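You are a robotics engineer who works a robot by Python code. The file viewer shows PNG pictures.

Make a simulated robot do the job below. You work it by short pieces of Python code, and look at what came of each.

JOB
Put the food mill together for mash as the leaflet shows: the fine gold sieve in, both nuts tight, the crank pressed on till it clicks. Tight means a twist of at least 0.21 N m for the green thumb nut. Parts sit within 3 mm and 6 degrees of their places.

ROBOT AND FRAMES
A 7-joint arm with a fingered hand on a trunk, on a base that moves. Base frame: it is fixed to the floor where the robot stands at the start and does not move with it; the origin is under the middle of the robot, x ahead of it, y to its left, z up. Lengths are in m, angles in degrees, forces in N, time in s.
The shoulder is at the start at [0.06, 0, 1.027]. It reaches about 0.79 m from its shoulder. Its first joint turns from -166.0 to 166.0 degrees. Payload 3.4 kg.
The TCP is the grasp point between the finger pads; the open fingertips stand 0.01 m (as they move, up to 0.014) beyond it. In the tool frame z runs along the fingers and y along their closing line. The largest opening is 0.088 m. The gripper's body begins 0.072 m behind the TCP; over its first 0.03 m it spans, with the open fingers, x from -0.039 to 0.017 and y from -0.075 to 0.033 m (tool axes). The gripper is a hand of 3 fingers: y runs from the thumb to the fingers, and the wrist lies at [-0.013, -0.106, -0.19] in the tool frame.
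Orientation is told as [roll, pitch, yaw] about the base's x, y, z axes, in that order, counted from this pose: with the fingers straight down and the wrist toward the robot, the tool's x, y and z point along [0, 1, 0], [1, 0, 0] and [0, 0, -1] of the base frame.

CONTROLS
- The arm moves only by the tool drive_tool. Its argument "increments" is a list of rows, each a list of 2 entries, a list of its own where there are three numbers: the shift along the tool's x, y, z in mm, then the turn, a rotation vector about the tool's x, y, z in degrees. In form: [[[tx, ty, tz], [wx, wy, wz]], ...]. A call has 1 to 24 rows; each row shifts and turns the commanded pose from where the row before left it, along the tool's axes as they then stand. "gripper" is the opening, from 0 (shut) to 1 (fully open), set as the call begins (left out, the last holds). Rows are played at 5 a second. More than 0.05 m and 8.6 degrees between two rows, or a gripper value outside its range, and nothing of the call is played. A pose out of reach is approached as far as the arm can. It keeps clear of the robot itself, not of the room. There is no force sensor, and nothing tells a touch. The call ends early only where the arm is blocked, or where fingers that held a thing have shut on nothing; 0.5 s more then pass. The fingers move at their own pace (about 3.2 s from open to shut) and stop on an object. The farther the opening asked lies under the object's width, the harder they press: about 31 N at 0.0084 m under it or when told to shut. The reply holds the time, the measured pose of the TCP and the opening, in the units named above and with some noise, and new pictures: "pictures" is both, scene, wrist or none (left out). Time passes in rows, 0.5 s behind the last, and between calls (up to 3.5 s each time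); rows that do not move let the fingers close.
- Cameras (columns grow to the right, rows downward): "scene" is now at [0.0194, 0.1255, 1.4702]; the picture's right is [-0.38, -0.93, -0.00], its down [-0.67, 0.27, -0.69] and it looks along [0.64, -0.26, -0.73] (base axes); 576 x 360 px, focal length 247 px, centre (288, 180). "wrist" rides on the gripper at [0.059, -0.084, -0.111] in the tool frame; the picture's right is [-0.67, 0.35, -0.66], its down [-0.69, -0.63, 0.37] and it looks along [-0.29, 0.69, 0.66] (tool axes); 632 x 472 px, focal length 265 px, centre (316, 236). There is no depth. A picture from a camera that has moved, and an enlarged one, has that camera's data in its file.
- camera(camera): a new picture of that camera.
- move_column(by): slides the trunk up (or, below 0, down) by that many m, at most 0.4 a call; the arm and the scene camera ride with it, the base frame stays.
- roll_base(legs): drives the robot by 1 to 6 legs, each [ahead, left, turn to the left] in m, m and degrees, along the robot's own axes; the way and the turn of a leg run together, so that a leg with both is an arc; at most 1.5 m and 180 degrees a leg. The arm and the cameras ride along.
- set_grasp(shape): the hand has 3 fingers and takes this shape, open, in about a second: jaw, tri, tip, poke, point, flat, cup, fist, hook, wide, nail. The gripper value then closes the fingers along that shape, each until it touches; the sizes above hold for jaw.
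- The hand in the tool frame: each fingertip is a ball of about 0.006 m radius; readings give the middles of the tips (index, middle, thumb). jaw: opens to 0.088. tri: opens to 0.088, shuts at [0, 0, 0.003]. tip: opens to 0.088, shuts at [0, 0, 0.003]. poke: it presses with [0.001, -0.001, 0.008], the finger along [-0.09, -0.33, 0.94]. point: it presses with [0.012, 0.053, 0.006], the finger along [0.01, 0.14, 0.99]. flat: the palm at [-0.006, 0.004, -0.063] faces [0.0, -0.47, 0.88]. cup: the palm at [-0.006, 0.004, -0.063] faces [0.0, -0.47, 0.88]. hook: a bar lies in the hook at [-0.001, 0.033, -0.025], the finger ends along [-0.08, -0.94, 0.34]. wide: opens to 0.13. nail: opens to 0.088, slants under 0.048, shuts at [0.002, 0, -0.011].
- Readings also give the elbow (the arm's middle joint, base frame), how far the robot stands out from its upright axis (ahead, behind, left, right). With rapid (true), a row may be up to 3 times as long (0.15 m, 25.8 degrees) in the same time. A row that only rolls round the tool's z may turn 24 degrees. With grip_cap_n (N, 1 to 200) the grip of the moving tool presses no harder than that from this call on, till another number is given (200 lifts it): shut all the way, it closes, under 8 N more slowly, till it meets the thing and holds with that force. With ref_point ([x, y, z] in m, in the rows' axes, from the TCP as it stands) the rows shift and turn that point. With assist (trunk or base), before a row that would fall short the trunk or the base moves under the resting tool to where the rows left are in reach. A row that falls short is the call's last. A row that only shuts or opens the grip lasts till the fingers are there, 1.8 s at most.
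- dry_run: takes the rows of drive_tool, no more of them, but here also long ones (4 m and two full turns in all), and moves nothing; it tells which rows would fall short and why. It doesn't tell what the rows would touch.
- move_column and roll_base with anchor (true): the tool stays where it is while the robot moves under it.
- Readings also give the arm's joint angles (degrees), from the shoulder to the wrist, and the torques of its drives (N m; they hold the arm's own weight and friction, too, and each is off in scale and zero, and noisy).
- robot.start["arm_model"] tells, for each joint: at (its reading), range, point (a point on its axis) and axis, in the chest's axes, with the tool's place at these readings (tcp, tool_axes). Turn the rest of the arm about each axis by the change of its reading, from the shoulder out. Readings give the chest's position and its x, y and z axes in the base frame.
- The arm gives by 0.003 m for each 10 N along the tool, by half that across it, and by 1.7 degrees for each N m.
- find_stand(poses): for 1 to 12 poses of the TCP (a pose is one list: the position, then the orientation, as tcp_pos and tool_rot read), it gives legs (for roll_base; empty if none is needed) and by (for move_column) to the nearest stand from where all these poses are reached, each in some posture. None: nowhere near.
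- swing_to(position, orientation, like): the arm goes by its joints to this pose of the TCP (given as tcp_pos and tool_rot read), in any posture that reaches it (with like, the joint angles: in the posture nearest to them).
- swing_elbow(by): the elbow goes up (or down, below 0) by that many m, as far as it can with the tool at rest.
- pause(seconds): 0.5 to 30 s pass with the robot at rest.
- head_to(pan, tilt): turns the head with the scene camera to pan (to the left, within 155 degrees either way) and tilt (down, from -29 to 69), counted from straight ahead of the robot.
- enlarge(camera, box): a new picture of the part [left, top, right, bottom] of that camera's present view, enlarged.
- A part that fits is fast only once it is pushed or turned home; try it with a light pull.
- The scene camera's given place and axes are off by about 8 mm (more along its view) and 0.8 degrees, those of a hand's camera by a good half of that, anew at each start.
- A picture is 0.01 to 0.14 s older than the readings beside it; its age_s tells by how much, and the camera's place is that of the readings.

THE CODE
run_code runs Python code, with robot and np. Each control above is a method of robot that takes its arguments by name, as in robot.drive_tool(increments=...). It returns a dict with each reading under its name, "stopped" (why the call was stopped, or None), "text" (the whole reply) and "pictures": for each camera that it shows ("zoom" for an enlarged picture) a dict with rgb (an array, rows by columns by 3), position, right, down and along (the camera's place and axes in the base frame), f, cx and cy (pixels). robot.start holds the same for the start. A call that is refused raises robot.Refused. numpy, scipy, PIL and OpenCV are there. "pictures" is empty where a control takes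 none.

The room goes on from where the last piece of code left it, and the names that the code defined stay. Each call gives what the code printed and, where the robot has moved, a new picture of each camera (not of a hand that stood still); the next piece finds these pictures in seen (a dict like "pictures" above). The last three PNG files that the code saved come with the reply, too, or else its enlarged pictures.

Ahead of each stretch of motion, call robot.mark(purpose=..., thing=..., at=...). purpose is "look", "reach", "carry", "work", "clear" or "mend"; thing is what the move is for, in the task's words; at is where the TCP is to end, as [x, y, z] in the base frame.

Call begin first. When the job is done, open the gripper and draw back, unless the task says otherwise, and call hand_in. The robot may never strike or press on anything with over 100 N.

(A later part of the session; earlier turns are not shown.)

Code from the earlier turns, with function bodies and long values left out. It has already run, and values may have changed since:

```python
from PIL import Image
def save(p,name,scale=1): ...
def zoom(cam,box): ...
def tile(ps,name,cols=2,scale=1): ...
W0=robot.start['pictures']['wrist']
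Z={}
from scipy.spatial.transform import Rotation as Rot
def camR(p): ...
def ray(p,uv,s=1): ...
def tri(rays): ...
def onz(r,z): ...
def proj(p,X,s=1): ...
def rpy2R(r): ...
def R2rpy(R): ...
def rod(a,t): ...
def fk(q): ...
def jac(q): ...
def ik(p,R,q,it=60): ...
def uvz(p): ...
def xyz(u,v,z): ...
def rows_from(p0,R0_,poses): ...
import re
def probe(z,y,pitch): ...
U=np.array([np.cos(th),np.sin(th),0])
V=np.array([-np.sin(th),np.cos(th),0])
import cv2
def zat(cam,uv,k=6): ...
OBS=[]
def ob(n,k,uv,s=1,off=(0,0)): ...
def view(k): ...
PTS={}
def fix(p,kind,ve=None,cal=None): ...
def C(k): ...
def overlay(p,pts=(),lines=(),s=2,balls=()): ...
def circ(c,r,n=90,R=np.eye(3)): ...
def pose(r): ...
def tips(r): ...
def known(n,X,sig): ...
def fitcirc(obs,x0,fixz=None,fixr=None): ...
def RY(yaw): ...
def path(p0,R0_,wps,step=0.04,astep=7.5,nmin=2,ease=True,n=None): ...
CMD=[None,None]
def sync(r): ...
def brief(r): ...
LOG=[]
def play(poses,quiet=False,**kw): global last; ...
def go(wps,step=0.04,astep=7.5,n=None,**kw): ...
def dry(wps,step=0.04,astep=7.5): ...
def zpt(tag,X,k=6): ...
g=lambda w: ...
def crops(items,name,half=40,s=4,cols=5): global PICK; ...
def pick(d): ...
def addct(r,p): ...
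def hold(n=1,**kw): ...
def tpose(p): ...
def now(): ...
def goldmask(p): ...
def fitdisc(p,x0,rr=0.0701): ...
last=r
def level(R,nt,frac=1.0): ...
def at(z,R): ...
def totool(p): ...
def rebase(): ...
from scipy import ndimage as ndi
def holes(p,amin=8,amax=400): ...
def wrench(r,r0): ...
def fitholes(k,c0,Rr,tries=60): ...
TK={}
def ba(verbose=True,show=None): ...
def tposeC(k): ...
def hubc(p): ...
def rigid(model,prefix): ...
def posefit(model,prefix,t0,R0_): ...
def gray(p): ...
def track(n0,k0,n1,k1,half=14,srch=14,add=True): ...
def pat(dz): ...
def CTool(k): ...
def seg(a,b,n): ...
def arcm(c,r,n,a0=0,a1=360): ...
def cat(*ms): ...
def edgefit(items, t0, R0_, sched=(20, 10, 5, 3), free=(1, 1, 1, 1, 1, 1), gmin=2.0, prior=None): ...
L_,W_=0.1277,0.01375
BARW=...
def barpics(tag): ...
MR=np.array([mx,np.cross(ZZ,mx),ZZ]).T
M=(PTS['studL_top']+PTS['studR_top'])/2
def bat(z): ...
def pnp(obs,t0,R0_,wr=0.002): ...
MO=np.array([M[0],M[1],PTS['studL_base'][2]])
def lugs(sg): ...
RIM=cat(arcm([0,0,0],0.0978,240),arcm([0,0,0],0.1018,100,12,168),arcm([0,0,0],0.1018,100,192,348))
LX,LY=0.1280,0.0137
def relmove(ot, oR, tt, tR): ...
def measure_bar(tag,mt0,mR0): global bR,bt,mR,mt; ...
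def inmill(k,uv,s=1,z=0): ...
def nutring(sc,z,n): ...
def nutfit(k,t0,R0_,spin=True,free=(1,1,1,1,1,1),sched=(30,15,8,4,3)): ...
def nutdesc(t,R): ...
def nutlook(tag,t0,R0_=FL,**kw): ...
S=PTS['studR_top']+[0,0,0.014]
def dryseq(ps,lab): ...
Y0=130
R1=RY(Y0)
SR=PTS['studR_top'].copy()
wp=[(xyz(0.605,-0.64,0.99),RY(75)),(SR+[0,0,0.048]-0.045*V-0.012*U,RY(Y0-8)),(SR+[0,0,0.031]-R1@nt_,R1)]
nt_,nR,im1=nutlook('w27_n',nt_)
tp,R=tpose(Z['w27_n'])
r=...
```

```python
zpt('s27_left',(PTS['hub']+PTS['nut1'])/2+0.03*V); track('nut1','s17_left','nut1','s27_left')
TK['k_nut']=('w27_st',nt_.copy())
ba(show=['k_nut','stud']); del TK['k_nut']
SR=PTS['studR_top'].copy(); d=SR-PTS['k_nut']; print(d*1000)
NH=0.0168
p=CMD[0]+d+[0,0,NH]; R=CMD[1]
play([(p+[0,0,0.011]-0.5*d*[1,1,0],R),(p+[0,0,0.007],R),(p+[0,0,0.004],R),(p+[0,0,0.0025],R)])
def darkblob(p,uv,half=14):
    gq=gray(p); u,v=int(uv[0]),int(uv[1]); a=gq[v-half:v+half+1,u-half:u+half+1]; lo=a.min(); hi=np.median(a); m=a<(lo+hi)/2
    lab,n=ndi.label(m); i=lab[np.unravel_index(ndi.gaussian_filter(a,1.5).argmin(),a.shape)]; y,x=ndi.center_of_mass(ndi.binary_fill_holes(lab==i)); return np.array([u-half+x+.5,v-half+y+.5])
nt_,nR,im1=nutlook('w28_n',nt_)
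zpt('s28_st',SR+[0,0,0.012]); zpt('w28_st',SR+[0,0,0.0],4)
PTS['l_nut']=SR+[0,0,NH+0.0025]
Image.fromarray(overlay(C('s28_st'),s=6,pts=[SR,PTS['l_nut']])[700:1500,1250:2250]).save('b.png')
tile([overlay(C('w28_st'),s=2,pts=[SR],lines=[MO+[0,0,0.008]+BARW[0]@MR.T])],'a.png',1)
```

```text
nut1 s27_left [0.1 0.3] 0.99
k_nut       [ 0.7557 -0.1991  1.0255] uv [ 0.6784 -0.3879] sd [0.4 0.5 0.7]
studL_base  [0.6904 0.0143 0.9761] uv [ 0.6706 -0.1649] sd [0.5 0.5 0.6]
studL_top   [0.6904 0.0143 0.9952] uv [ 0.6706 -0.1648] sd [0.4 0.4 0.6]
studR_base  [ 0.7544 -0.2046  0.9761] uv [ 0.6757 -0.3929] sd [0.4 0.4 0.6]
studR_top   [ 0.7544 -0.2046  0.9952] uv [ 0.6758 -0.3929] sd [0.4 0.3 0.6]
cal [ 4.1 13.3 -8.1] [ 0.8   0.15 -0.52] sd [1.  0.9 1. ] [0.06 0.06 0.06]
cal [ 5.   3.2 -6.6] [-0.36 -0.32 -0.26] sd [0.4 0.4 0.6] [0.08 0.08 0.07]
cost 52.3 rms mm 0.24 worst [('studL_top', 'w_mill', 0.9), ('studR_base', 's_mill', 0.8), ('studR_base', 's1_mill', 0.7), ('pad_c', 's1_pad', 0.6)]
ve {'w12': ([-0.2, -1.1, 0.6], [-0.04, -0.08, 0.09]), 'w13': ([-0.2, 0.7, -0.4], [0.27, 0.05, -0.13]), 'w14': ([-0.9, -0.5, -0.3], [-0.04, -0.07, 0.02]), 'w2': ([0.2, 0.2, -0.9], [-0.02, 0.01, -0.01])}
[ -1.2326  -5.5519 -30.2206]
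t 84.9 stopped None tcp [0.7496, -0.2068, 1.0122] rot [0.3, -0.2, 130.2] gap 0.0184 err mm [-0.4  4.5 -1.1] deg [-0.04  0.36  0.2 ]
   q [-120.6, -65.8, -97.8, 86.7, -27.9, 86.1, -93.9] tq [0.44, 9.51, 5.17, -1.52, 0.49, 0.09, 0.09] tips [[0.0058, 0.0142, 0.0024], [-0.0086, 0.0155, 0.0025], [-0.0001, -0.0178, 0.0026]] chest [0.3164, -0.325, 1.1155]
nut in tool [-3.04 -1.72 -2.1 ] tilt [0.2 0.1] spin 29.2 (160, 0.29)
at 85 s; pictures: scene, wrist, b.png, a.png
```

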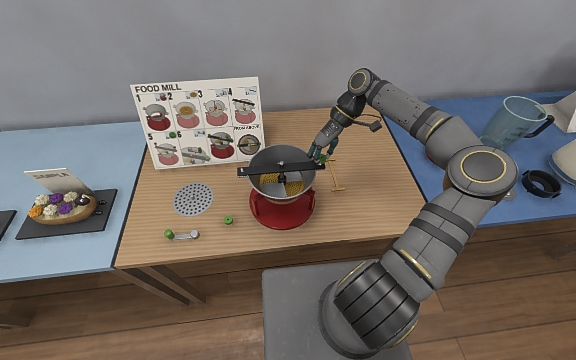

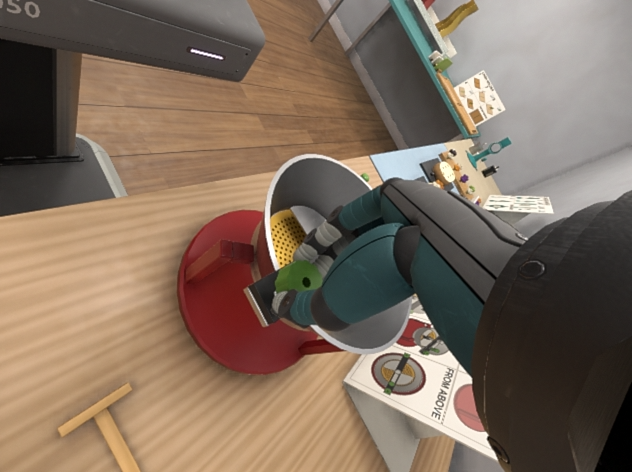

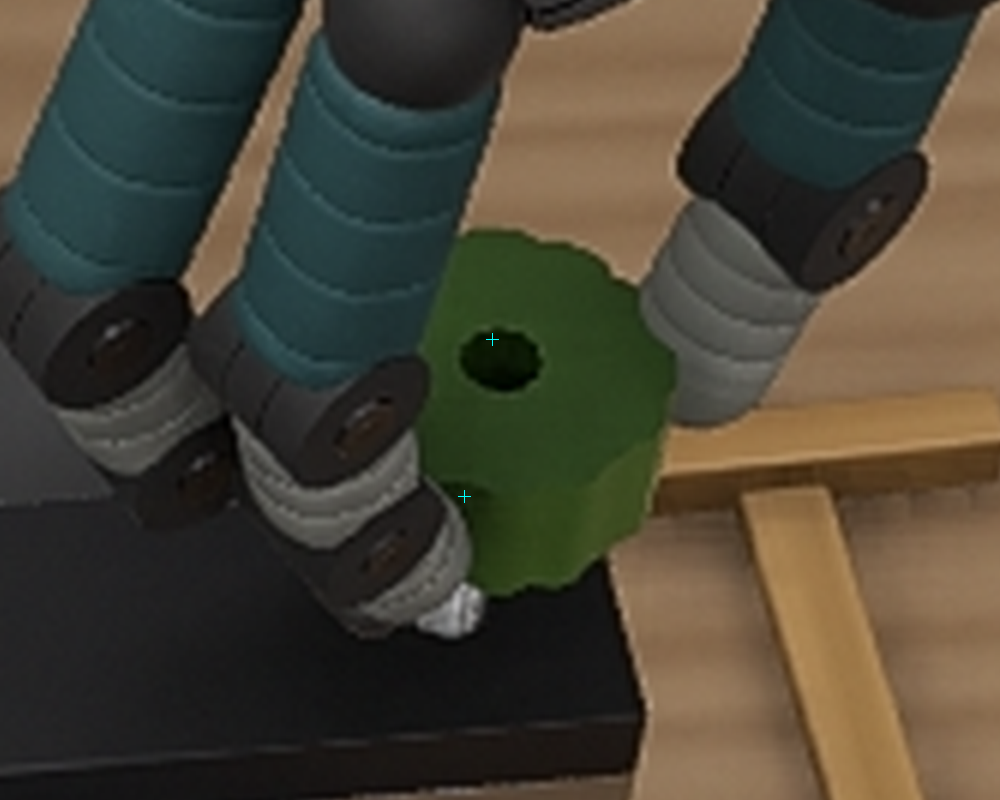

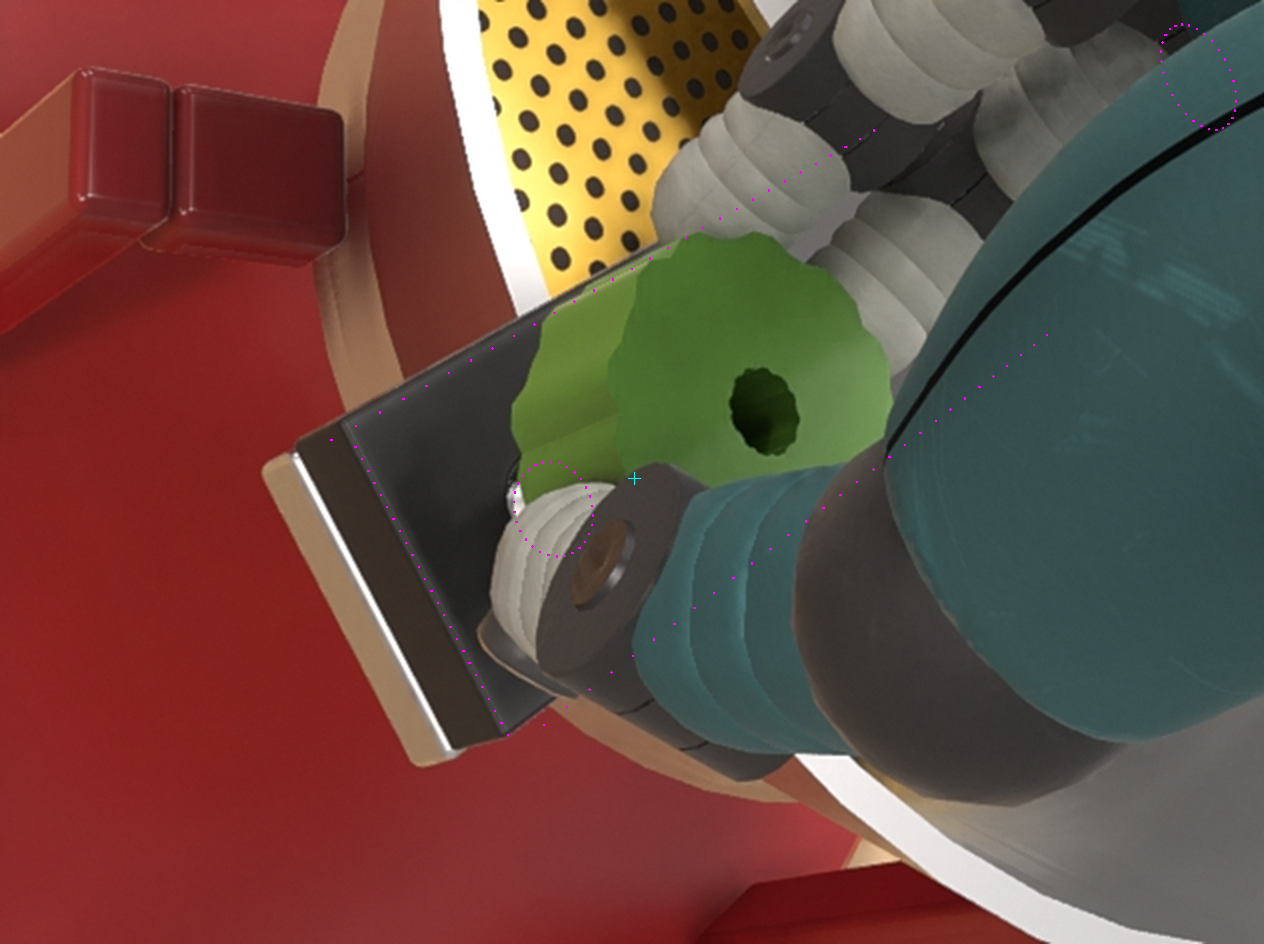

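```python
ob('bcn','w27_st',(982-821,282),1.3);ob('bcf','w27_st',(1112-821,533),1.3);ob('bcn','w28_st',(341,419),2);ob('bcf','w28_st',(503,738),2)
ob('bcn','s27_st',(646+1250,713+700),6);ob('bcf','s27_st',(577+1250,459+700),6);ob('bcn','s28_st',(646+1250,713+700),6)
ob('l_nut','s28_st',(501+1250,359+700),6);ob('l_nut','w28_st',(764.5,411.5),2)
OBS[:]=[o for o in OBS if not(o[0][:2] in('h_','i_'))]
TK['l_nut']=('w28_st',nt_.copy()); TK['k_nut']=('w27_st',nt_.copy())
ba(show=['k_nut','l_nut','studR','bc'])
SR=PTS['studR_top'].copy(); d=SR-PTS['l_nut']; print(d*1000, uvz(d)*1000)
print(Z['s27_st']['cx'],Z['s28_st']['cx'],Z['s27_st']['cy'],Z['s28_st']['cy'])
```

```text
bcf         [ 0.7708 -0.214   0.9836] uv [ 0.6891 -0.4063] sd [0.4 0.4 0.7]
bcn         [ 0.7443 -0.2218  0.9841] uv [ 0.6615 -0.4068] sd [0.4 0.4 0.6]
k_nut       [ 0.7557 -0.1992  1.0257] uv [ 0.6783 -0.388 ] sd [0.4 0.4 0.6]
l_nut       [ 0.7539 -0.2057  1.0137] uv [ 0.675  -0.3939] sd [0.4 0.5 0.7]
studR_base  [ 0.7544 -0.2047  0.9763] uv [ 0.6757 -0.393 ] sd [0.4 0.3 0.6]
studR_top   [ 0.7544 -0.2047  0.9954] uv [ 0.6757 -0.393 ] sd [0.3 0.3 0.5]
cal [ 4.4 13.1 -8.3] [ 0.79  0.14 -0.51] sd [1.  0.9 1. ] [0.06 0.06 0.06]
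cal [ 5.1  3.2 -6.6] [-0.36 -0.32 -0.26] sd [0.4 0.3 0.5] [0.08 0.08 0.07]
cost 52.7 rms mm 0.24 worst [('studL_top', 'w_mill', 0.9), ('studR_base', 's_mill', 0.8), ('studR_base', 's1_mill', 0.6), ('pad_c', 's1_pad', 0.6)]
ve {'w12': ([-0.2, -1.1, 0.6], [-0.04, -0.08, 0.09]), 'w13': ([-0.2, 0.7, -0.4], [0.27, 0.05, -0.13]), 'w14': ([-1.0, -0.4, -0.2], [-0.02, -0.06, 0.02]), 'w2': ([0.3, 0.2, -1.0], [-0.02, 0.02, -0.02]), 'w28': ([0.2, 0.5, 0.8], [-0.01, 0.01, -0.03])}
[  0.5211   1.0266 -18.2192] [  0.769    0.8568 -18.2192]
90.0 90.0 312.0 312.0
at 85 s; pictures: none, as the robot has not moved
```

```python
from matplotlib.path import Path as MPath
```

```text
Traceback (most recent call last):
  File "code64", line 2, in <module>
    from matplotlib.path import Path as MPath
ModuleNotFoundError: No module named 'matplotlib'
at 85 s; pictures: none, as the robot has not moved
```

```python
HANDP=np.array([(270,262),(296,228),(330,203),(385,173),(450,178),(530,232),(632,183),(632,472),(468,472),(463,380),(413,305),(345,345),(290,352),(258,325),(266,285)],np.float32)
def nohand(m,t,R):
    uv=proj(CTool(W0),t+m[0]@R.T); ok=np.array([cv2.pointPolygonTest(HANDP,(float(a),float(b)),False)<0 for a,b in uv])&(uv[:,0]>2)&(uv[:,0]<630)&(uv[:,1]>2)&(uv[:,1]<470); return m[0][ok],m[1][ok]
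def barsil(cam):
    # outline of the seated bar that a camera at 'cam' (mill frame) sees as a silhouette
    ms=[]
    for sg in(1,-1):
        if cam[1]*sg<W_: ms.append(seg([-L_,sg*W_,0.008],[L_,sg*W_,0.008],130))
        else: ms.append(seg([-0.094,sg*W_,0],[0.094,sg*W_,0],90))
        if cam[0]*sg<L_: ms.append(seg([sg*L_,-W_,0.008],[sg*L_,W_,0.008],25))
        else: ms.append(seg([sg*LX,-W_,-0.005],[sg*LX,W_,-0.005],25))
    return cat(*ms)
def rimvis(cam):
    P,T=RIM; ok=np.abs(P[:,1])>0.017
    for z in(0.004,0.008):
        Q=P+(cam-P)*(z/cam[2]); ok&=np.abs(Q[:,1])>0.016
    return P[ok],T[ok]
def millfit(tag,draw=False,guess=None):
    F_=robot.camera(camera='wrist')['pictures']['wrist']; Z[tag+'_full']=F_; tp,R=tpose(F_); tp=(tp+np.array(last['tcp_pos']))/2
    t0,R0_=R.T@(MO-tp),R.T@MR
    if guess is not None: t0=guess
    cam=R0_.T@(CTool(F_)['position']-t0); mod=nohand(cat(rimvis(cam),barsil(cam)),t0,R0_)
    uv=proj(CTool(F_),t0+mod[0]@R0_.T); lo,hi=uv.min(0)-10,uv.max(0)+10; mid=(lo+hi)/2
    k=float(np.clip(min(632/((hi-lo)[0]/2),472/((hi-lo)[1]/2)),2,4)); pics=[CTool(zat('wrist',((a+mid[0])/2,(b+mid[1])/2),k)) for a in(lo[0],hi[0]) for b in(lo[1],hi[1])]
    t,Rr,q=edgefit([(p,mod) for p in pics],t0,R0_,sched=(12,8),free=(1,1,1,0,0,1))
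    t,Rr,q=edgefit([(p,mod) for p in pics],t,Rr,sched=(5,3))
    if draw: tile([overlay(p,s=1,lines=[t+mod[0]@Rr.T]) for p in pics],draw,2)
    return t,Rr,q
def nutrel(side,mt,mR):
    v=mR.T@(nt_-mt)-[side*0.114,0,0.008]; e=Rot.from_matrix(mR.T@nR).as_euler('XYZ',degrees=True)
    print('   nut over bar hole (mill frame) mm',np.round(v*1000,2),'tilt',np.round(e[:2],1),'spin',round(e[2]%30,1)); return v
mt,mR,q=millfit('w28b','a.png'); print(q); v=nutrel(-1,mt,mR); print(MR.T@(PTS['l_nut']-SR)*1000+[0,0,11.1])
```

```text
(384, 0.25)
   nut over bar hole (mill frame) mm [-0.95 -3.87 31.03] tilt [0.  0.1] spin 25.5
[-0.8392  0.7882 29.3192]
at 85 s; pictures: a.png
```

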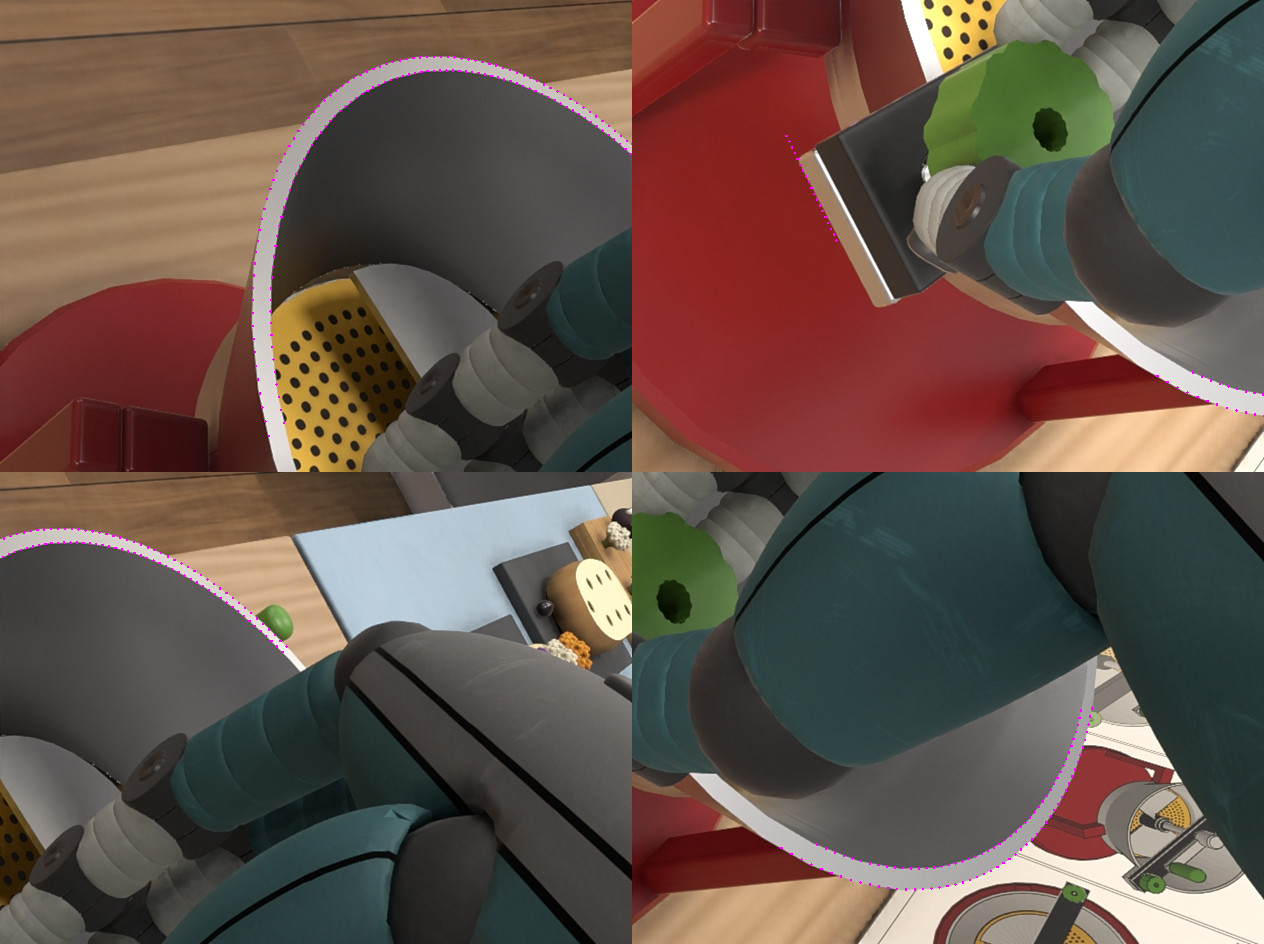

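```python
M=(PTS['studL_top']+PTS['studR_top'])/2; MO=np.array([M[0],M[1],M[2]-0.0201])
def millfit(tag,draw=False,guess=None):
    F_=robot.camera(camera='wrist')['pictures']['wrist']; Z[tag+'_full']=F_; tp,R=tpose(F_); tp=(tp+np.array(last['tcp_pos']))/2; R=Rot.from_matrix([R,pose(last)[1]]).mean().as_matrix()
    t0,R0_=R.T@(MO-tp),R.T@MR
    if guess is not None: t0=guess
    cam=R0_.T@(CTool(F_)['position']-t0); mod=nohand(cat(rimvis(cam),barsil(cam)),t0,R0_)
    uv=proj(CTool(F_),t0+mod[0]@R0_.T); lo,hi=uv.min(0)-10,uv.max(0)+10; mid=(lo+hi)/2
    k=float(np.clip(min(632/((hi-lo)[0]/2),472/((hi-lo)[1]/2)),2,4)); pics=[CTool(zat('wrist',((a+mid[0])/2,(b+mid[1])/2),k)) for a in(lo[0],hi[0]) for b in(lo[1],hi[1])]
    t,Rr,q=edgefit([(p,mod) for p in pics],t0,R0_,sched=(12,8,5,3),free=(1,1,1,0,0,0))
    if draw: tile([overlay(p,s=1,lines=[t+mod[0]@Rr.T]) for p in pics],draw,2)
    return t,Rr,(q,np.round(1000*(t-t0),1))
mt,mR,q=millfit('w28b'); print(q); v=nutrel(-1,mt,mR)
robot.mark(purpose='work',thing='green thumb nut',at=(SR+[0,0,0.004]).tolist())
p=CMD[0]+[0.0003,0.0005,0]; R=CMD[1]
play([(p-[0,0,dz],R) for dz in(0.0003,0.0012,0.0022,0.0032)])
nt_,nR,im1=nutlook('w29_n',nt_); mt,mR,q=millfit('w29'); print(q); v=nutrel(-1,mt,mR)
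zpt('s29_st',SR+[0,0,0.012])
tile([im1,overlay(C('s29_st'),s=4,pts=[SR,SR+[0,0,NH]])[480:952,850:1482]],'a.png',2,1.3)
```

```text
((387, 0.46), array([ 0.8,  0.1, -0.1]))
   nut over bar hole (mill frame) mm [-1.12  0.76 30.86] tilt [0.2 0.1] spin 23.1
t 86.1 stopped None tcp [0.7513, -0.2072, 1.0093] rot [0.3, -0.2, 130.2] gap 0.0185 err mm [ 1.   3.6 -0.8] deg [-0.04  0.36  0.2 ]
   q [-120.7, -66.0, -98.0, 86.7, -28.1, 86.0, -94.1] tq [-0.08, 8.8, 4.5, -2.13, 0.31, 0.07, 0.05] tips [[0.0058, 0.0142, 0.0024], [-0.0086, 0.0155, 0.0025], [-0.0001, -0.0178, 0.0026]] chest [0.3164, -0.3249, 1.1155]
nut in tool [-3.   -1.74 -2.34] tilt [0. 1.] spin 29.3 (157, 0.26)
((386, 0.37), array([-0.5, -0.8,  0.5]))
   nut over bar hole (mill frame) mm [-1.69  0.78 29.08] tilt [-0.6 -0.4] spin 23.3
at 86 s; pictures: scene, wrist, a.png
```

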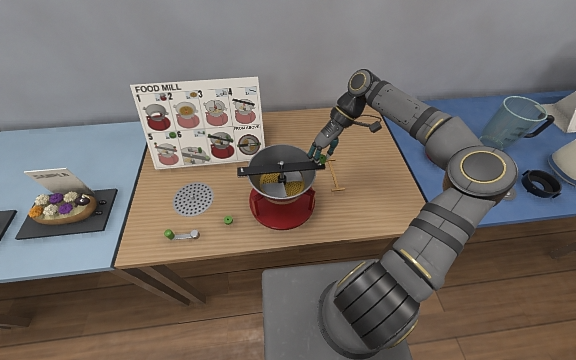

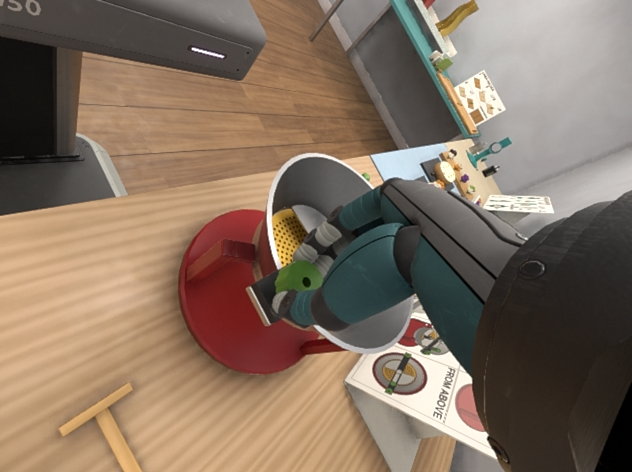

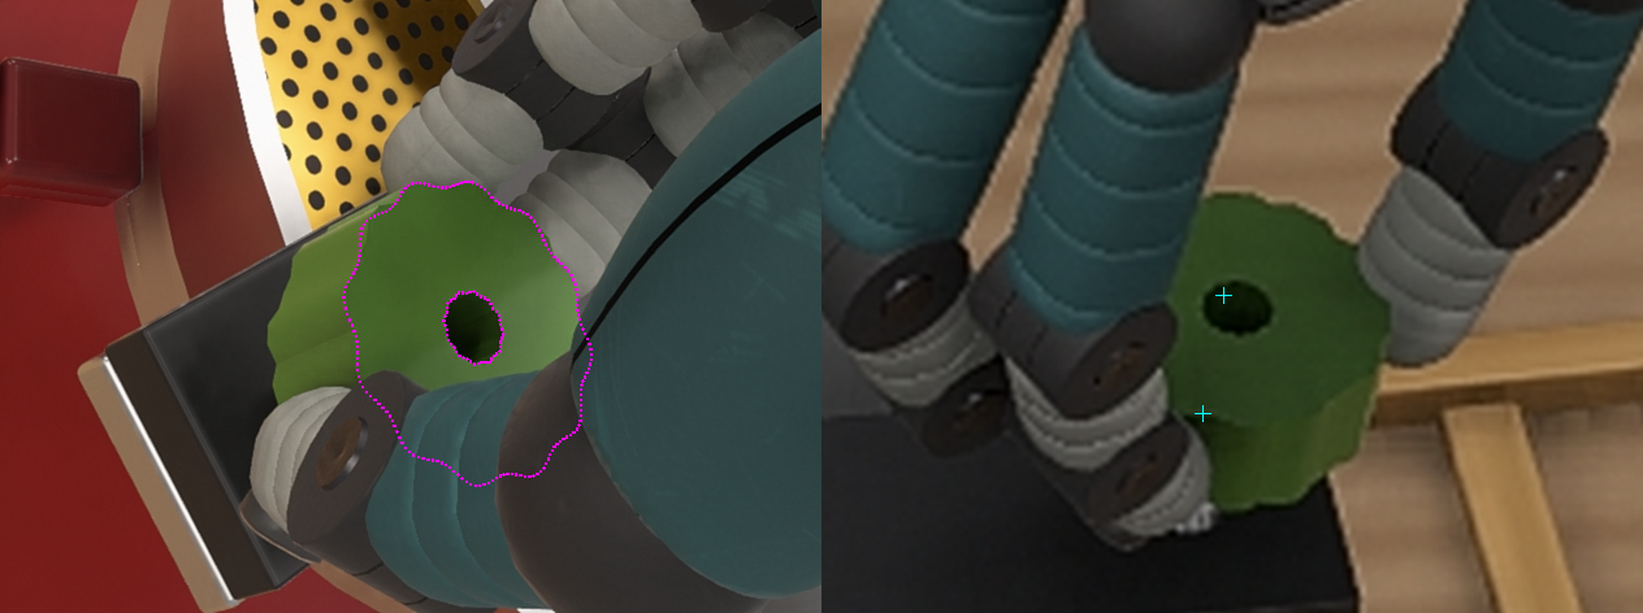

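```python
def state(tag,side,img=True):
    global nt_,nR,mt,mR,v
    nt_,nR,im1=nutlook(f'w{tag}_n',nt_); mt,mR,q=millfit(f'w{tag}'); print('   mill',q); v=nutrel(side,mt,mR)
    S_=MO+MR@np.array([side*0.114,0,0.0201])
    if img:
        zpt(f's{tag}_st',S_+[0,0,0.008]); p=C(f's{tag}_st'); u0,v0=(proj(p,S_+[0,0,0.008])*4).astype(int)
        o=overlay(p,s=4,pts=[S_,S_+[0,0,v[2]-0.0121]])[max(0,v0-236):v0+236,max(0,u0-316):u0+316]
        tile([im1,o],'a.png',2,1.2)
p=CMD[0]-MR@np.array([v[0],v[1],0]); R=CMD[1]
play([(0.5*(p+CMD[0])+[0,0,0.0005],R),(p+[0,0,0.0005],R),(p,R)])
state('30',-1)
```

```text
t 86.9 stopped None tcp [0.7502, -0.2055, 1.01] rot [0.3, -0.2, 130.2] gap 0.0185 err mm [-0.4  3.5 -0.1] deg [-0.04  0.36  0.2 ]
   q [-120.9, -66.0, -98.0, 86.8, -28.1, 85.8, -93.9] tq [-0.21, 8.91, 4.73, -1.52, 0.46, 0.01, 0.08] tips [[0.0058, 0.0142, 0.0024], [-0.0086, 0.0155, 0.0025], [0.0003, -0.019, 0.003]] chest [0.3164, -0.325, 1.1155]
nut in tool [-3.18 -1.58 -1.96] tilt [-0.   0.4] spin 29.2 (161, 0.27)
   mill ((390, 0.26), array([-0.3,  0.3,  0.8]))
   nut over bar hole (mill frame) mm [ 0.19  0.21 29.12] tilt [-0.  -0.2] spin 23.1
at 87 s; pictures: scene, wrist, a.png
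```

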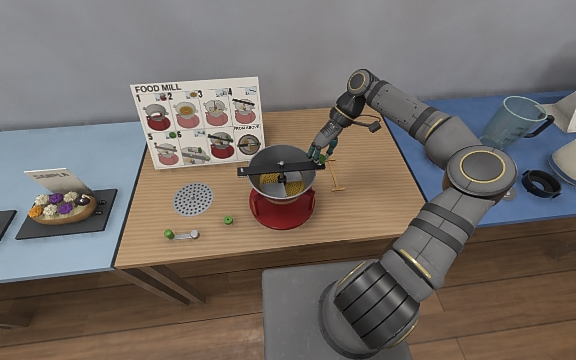

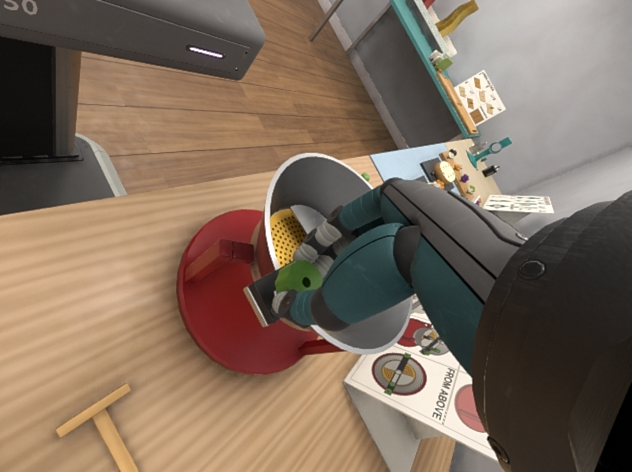

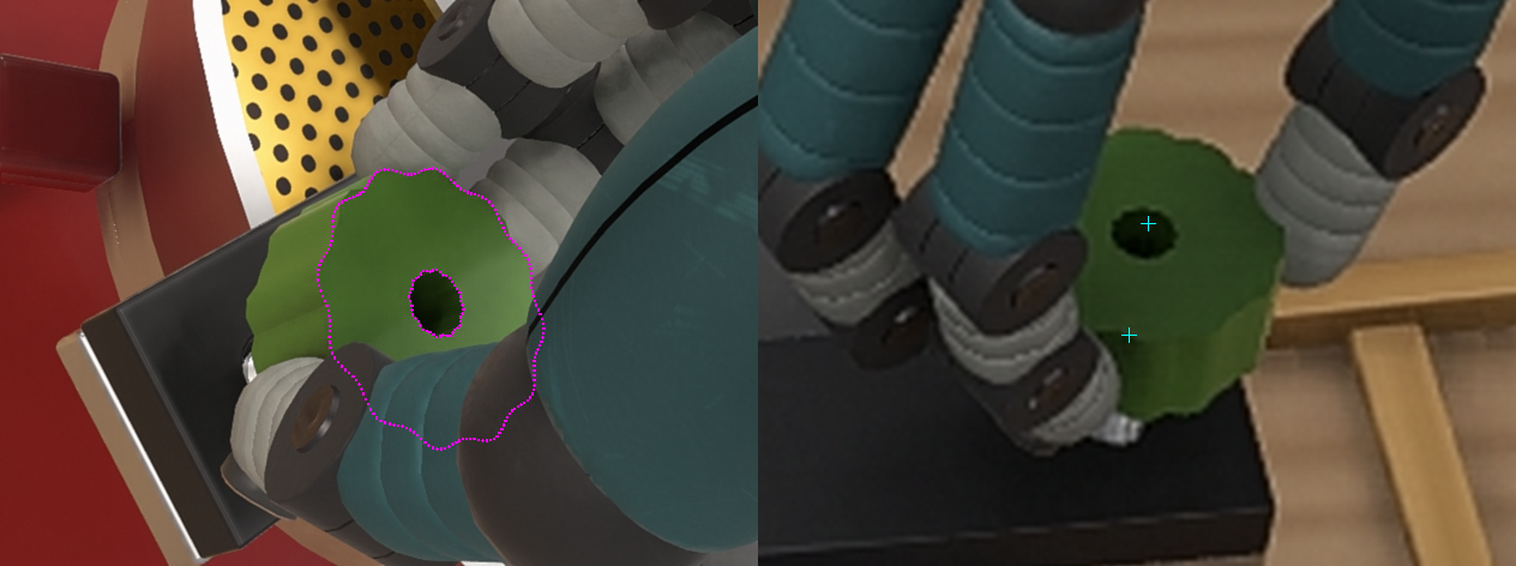

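```python
p=CMD[0]+0.0002*U; R=CMD[1]
play([(p-[0,0,dz],R) for dz in(0.001,0.002,0.003)])
state('31',-1)
```

```text
t 87.9 stopped None tcp [0.7516, -0.2043, 1.0064] rot [0.3, -0.2, 130.2] gap 0.0201 err mm [ 0.8  4.7 -0.7] deg [-0.04  0.36  0.2 ]
   q [-121.1, -66.2, -98.3, 86.8, -28.3, 85.5, -93.9] tq [-0.52, 8.73, 5.2, -1.54, 0.72, -0.07, 0.03] tips [[0.0058, 0.0142, 0.0024], [-0.0088, 0.0141, 0.0031], [0.0012, -0.0187, 0.0024]] chest [0.3165, -0.3252, 1.1155]
nut in tool [-3.21 -2.12 -2.27] tilt [ 0.2 -2.5] spin 27.9 (159, 0.26)
   mill ((380, 0.47), array([-0.5, -0.1,  0.1]))
   nut over bar hole (mill frame) mm [ 0.57 -0.61 25.81] tilt [2.5 1.2] spin 21.8
at 88 s; pictures: scene, wrist, a.png
```

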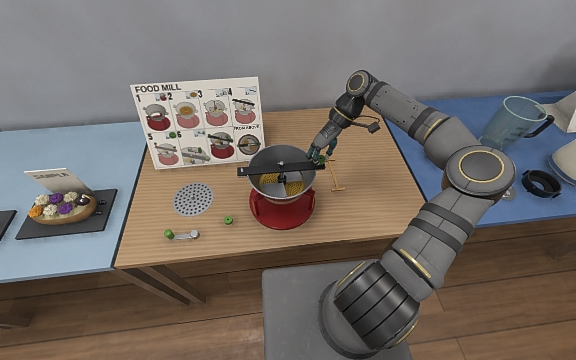

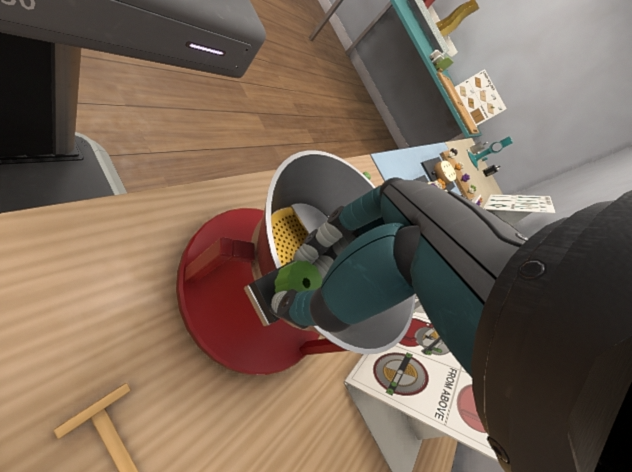

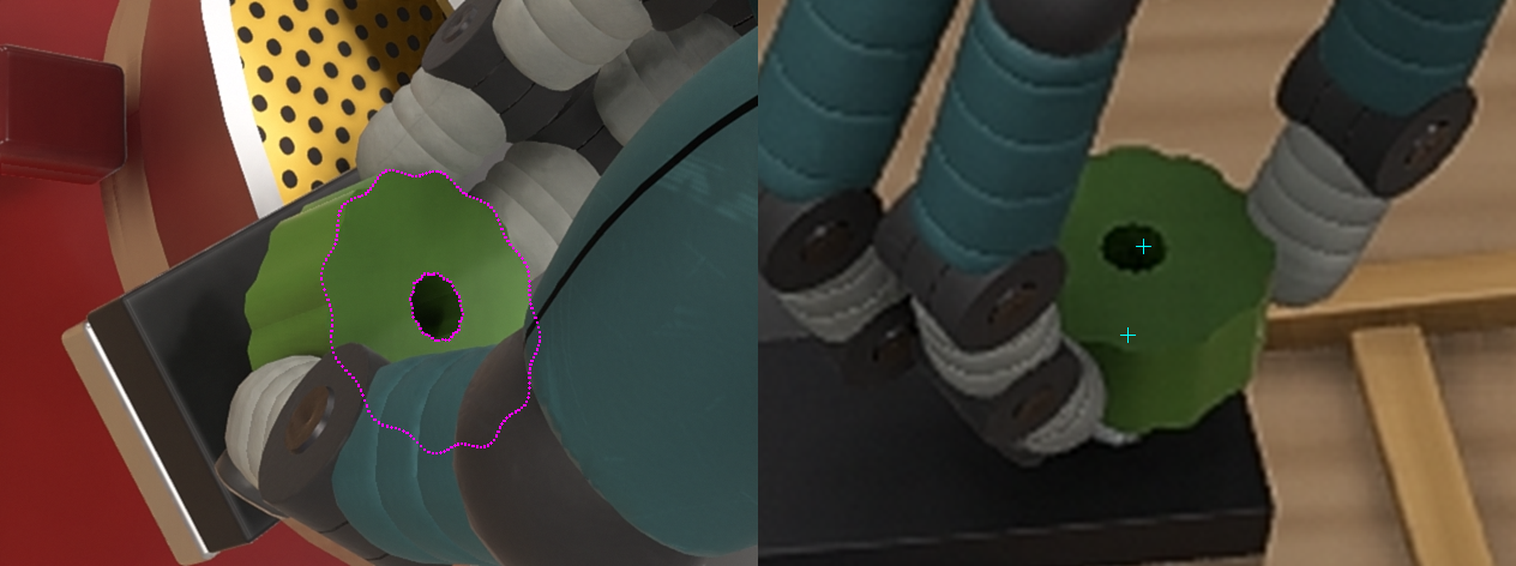

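```python
p=CMD[0]+MR@np.array([-0.0006,0.0004,0]); R=CMD[1]
play([(p-[0,0,dz],R) for dz in(0.0005,0.0015,0.0025)])
state('32',-1)
```

```text
t 88.7 stopped None tcp [0.7511, -0.2051, 1.0051] rot [0.3, -0.2, 130.2] gap 0.0201 err mm [0.5 4.5 0.5] deg [-0.04  0.36  0.2 ]
   q [-121.0, -66.5, -98.5, 86.8, -28.5, 85.4, -94.2] tq [0.23, 8.83, 4.67, -1.45, 0.41, 0.04, 0.05] tips [[0.0058, 0.0142, 0.0024], [-0.009, 0.0158, 0.0044], [0.0014, -0.0185, 0.0028]] chest [0.3165, -0.325, 1.1155]
nut in tool [-2.88 -1.85 -2.46] tilt [ 0.5 -2.3] spin 29.1 (163, 0.26)
   mill ((378, 0.46), array([-0.3, -0.8,  0.4]))
   nut over bar hole (mill frame) mm [-0.06 -0.35 24.21] tilt [2.2 1.3] spin 22.9
at 89 s; pictures: scene, wrist, a.png
```

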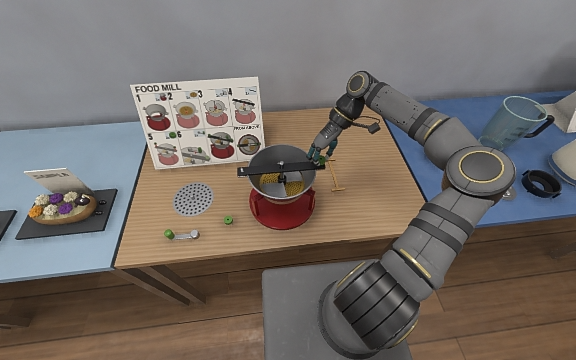

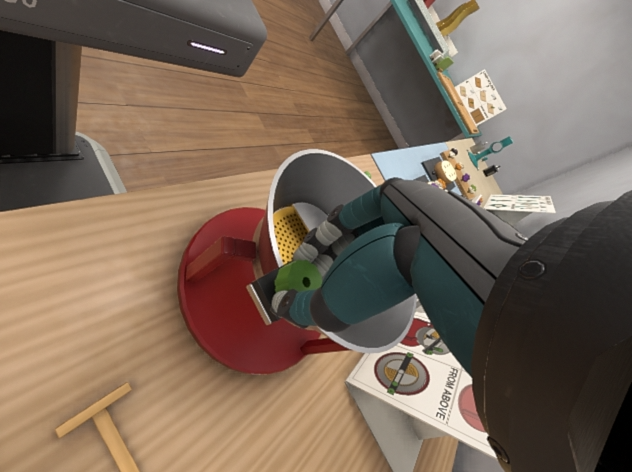

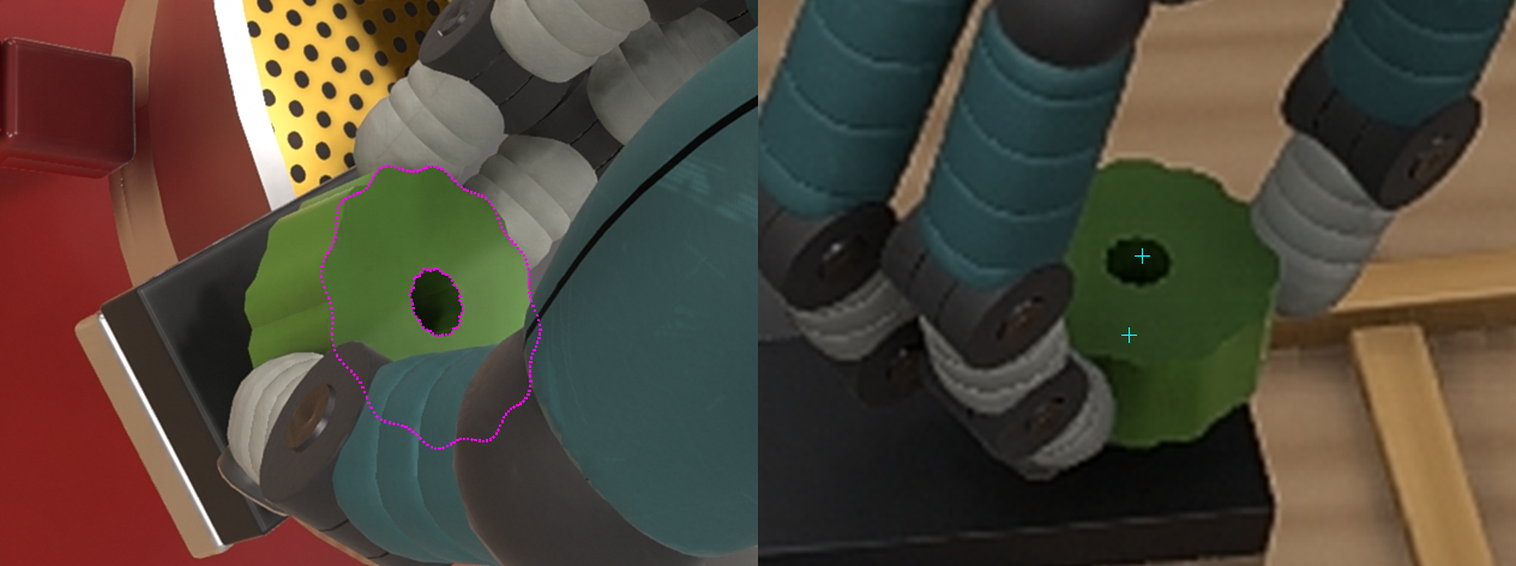

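```python
def turn(deg,dz=0.0,dxy=(0,0),per=8.0,ref=None,**kw):
    ref=np.array([nt_[0],nt_[1],0]) if ref is None else np.array(ref)
    c=CMD[0]+CMD[1]@ref; R=CMD[1].copy(); n=max(1,int(np.ceil(abs(deg)/per))); w=np.ones(n)
    if abs(deg)>20: w=np.r_[0.5,np.ones(max(n-1,1)),0.5]
    ps=[]
    for f in np.cumsum(w)/w.sum():
        Rk=Rot.from_euler('z',deg*f,degrees=True).as_matrix()@R; ps.append((c+f*np.array([dxy[0],dxy[1],dz])-Rk@ref,Rk))
    return play(ps,**kw)
turn(-30,dz=-0.0016,per=6)
state('33',-1)
```

```text
t 90.3 stopped None tcp [0.7507, -0.2046, 1.0019] rot [0.3, 0.1, 100.4] gap 0.0193 err mm [-0.1  3.3 -1.1] deg [-0.15  0.28  0.4 ]
   q [-108.8, -59.9, -97.6, 101.4, -25.2, 63.0, -72.9] tq [0.61, 8.05, 4.83, -2.3, 0.31, -0.45, 0.07] tips [[0.0041, 0.0149, 0.0022], [-0.009, 0.0164, 0.0029], [0.0014, -0.0185, 0.0028]] chest [0.316, -0.3251, 1.1155]
nut in tool [-2.87 -1.58 -2.23] tilt [-0.6  0.2] spin 29.5 (158, 0.29)
   mill ((542, 0.45), array([-0.7, -0.9,  0.5]))
   nut over bar hole (mill frame) mm [ 0.21  1.21 21.68] tilt [ 0.1 -0.5] spin 23.6
at 90 s; pictures: scene, wrist, a.png
```

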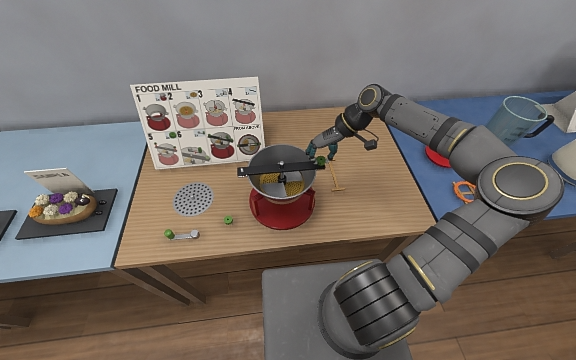

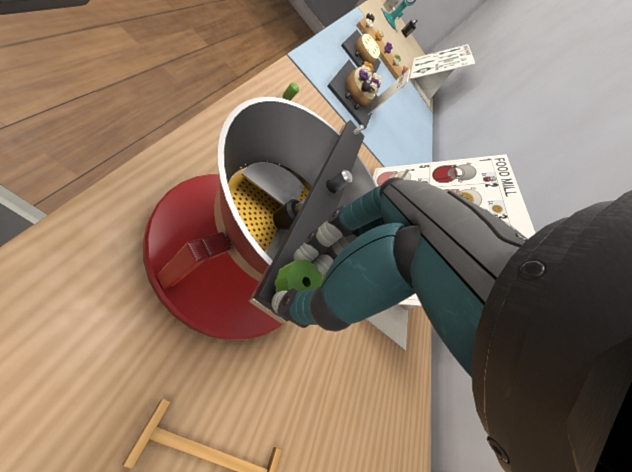

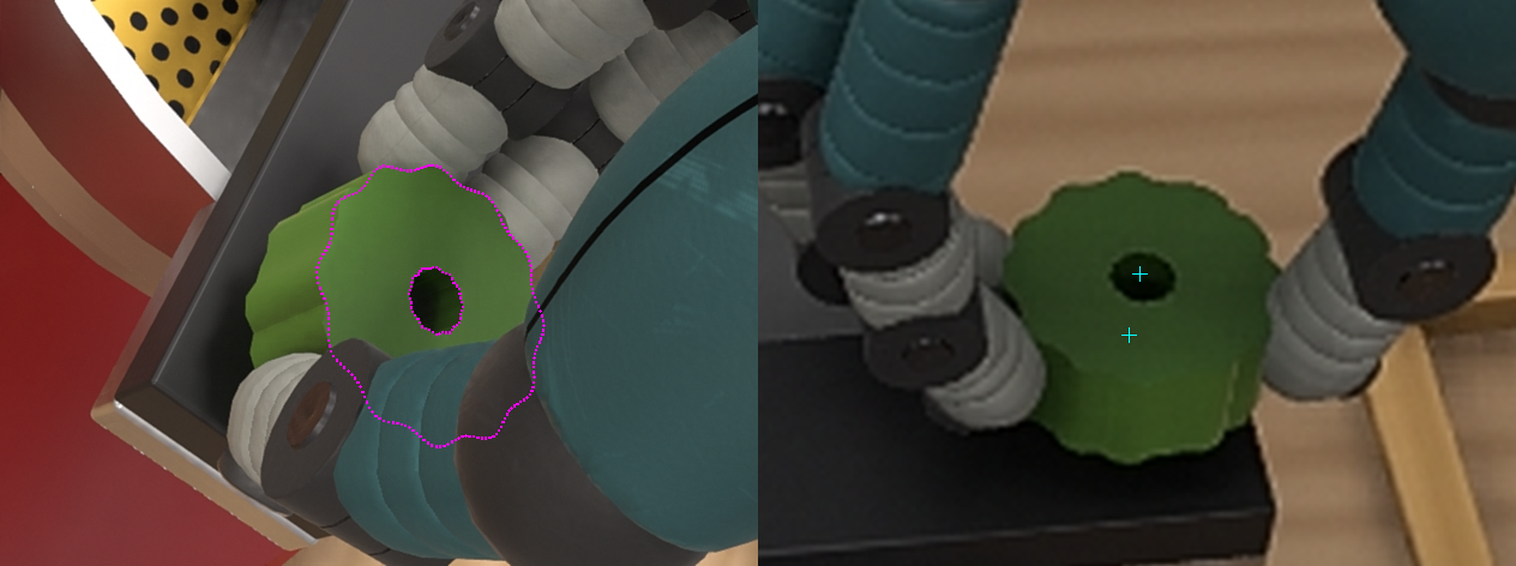

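```python
turn(-30,dz=-0.0018,per=7.5)
state('34',-1)
```

```text
t 91.7 stopped None tcp [0.752, -0.2011, 1.0008] rot [0.3, 0.2, 70.0] gap 0.0206 err mm [ 0.3  5.4 -0.4] deg [-0.09  0.35 -0.  ]
   q [-98.6, -47.0, -96.9, 116.3, -22.1, 38.7, -49.1] tq [0.8, 5.72, 2.92, -2.43, 0.0, -0.2, 0.06] tips [[0.0051, 0.0139, 0.0029], [-0.009, 0.0164, 0.0029], [0.0001, -0.0183, 0.0019]] chest [0.3155, -0.3248, 1.1156]
nut in tool [-2.86 -1.87 -3.66] tilt [-0.3  0.1] spin 1.5 (155, 0.26)
   mill ((677, 0.56), array([-1.1,  0.9,  0.8]))
   nut over bar hole (mill frame) mm [ 0.07  1.6  22.09] tilt [ 0.  -0.1] spin 25.2
at 92 s; pictures: scene, wrist, a.png
```

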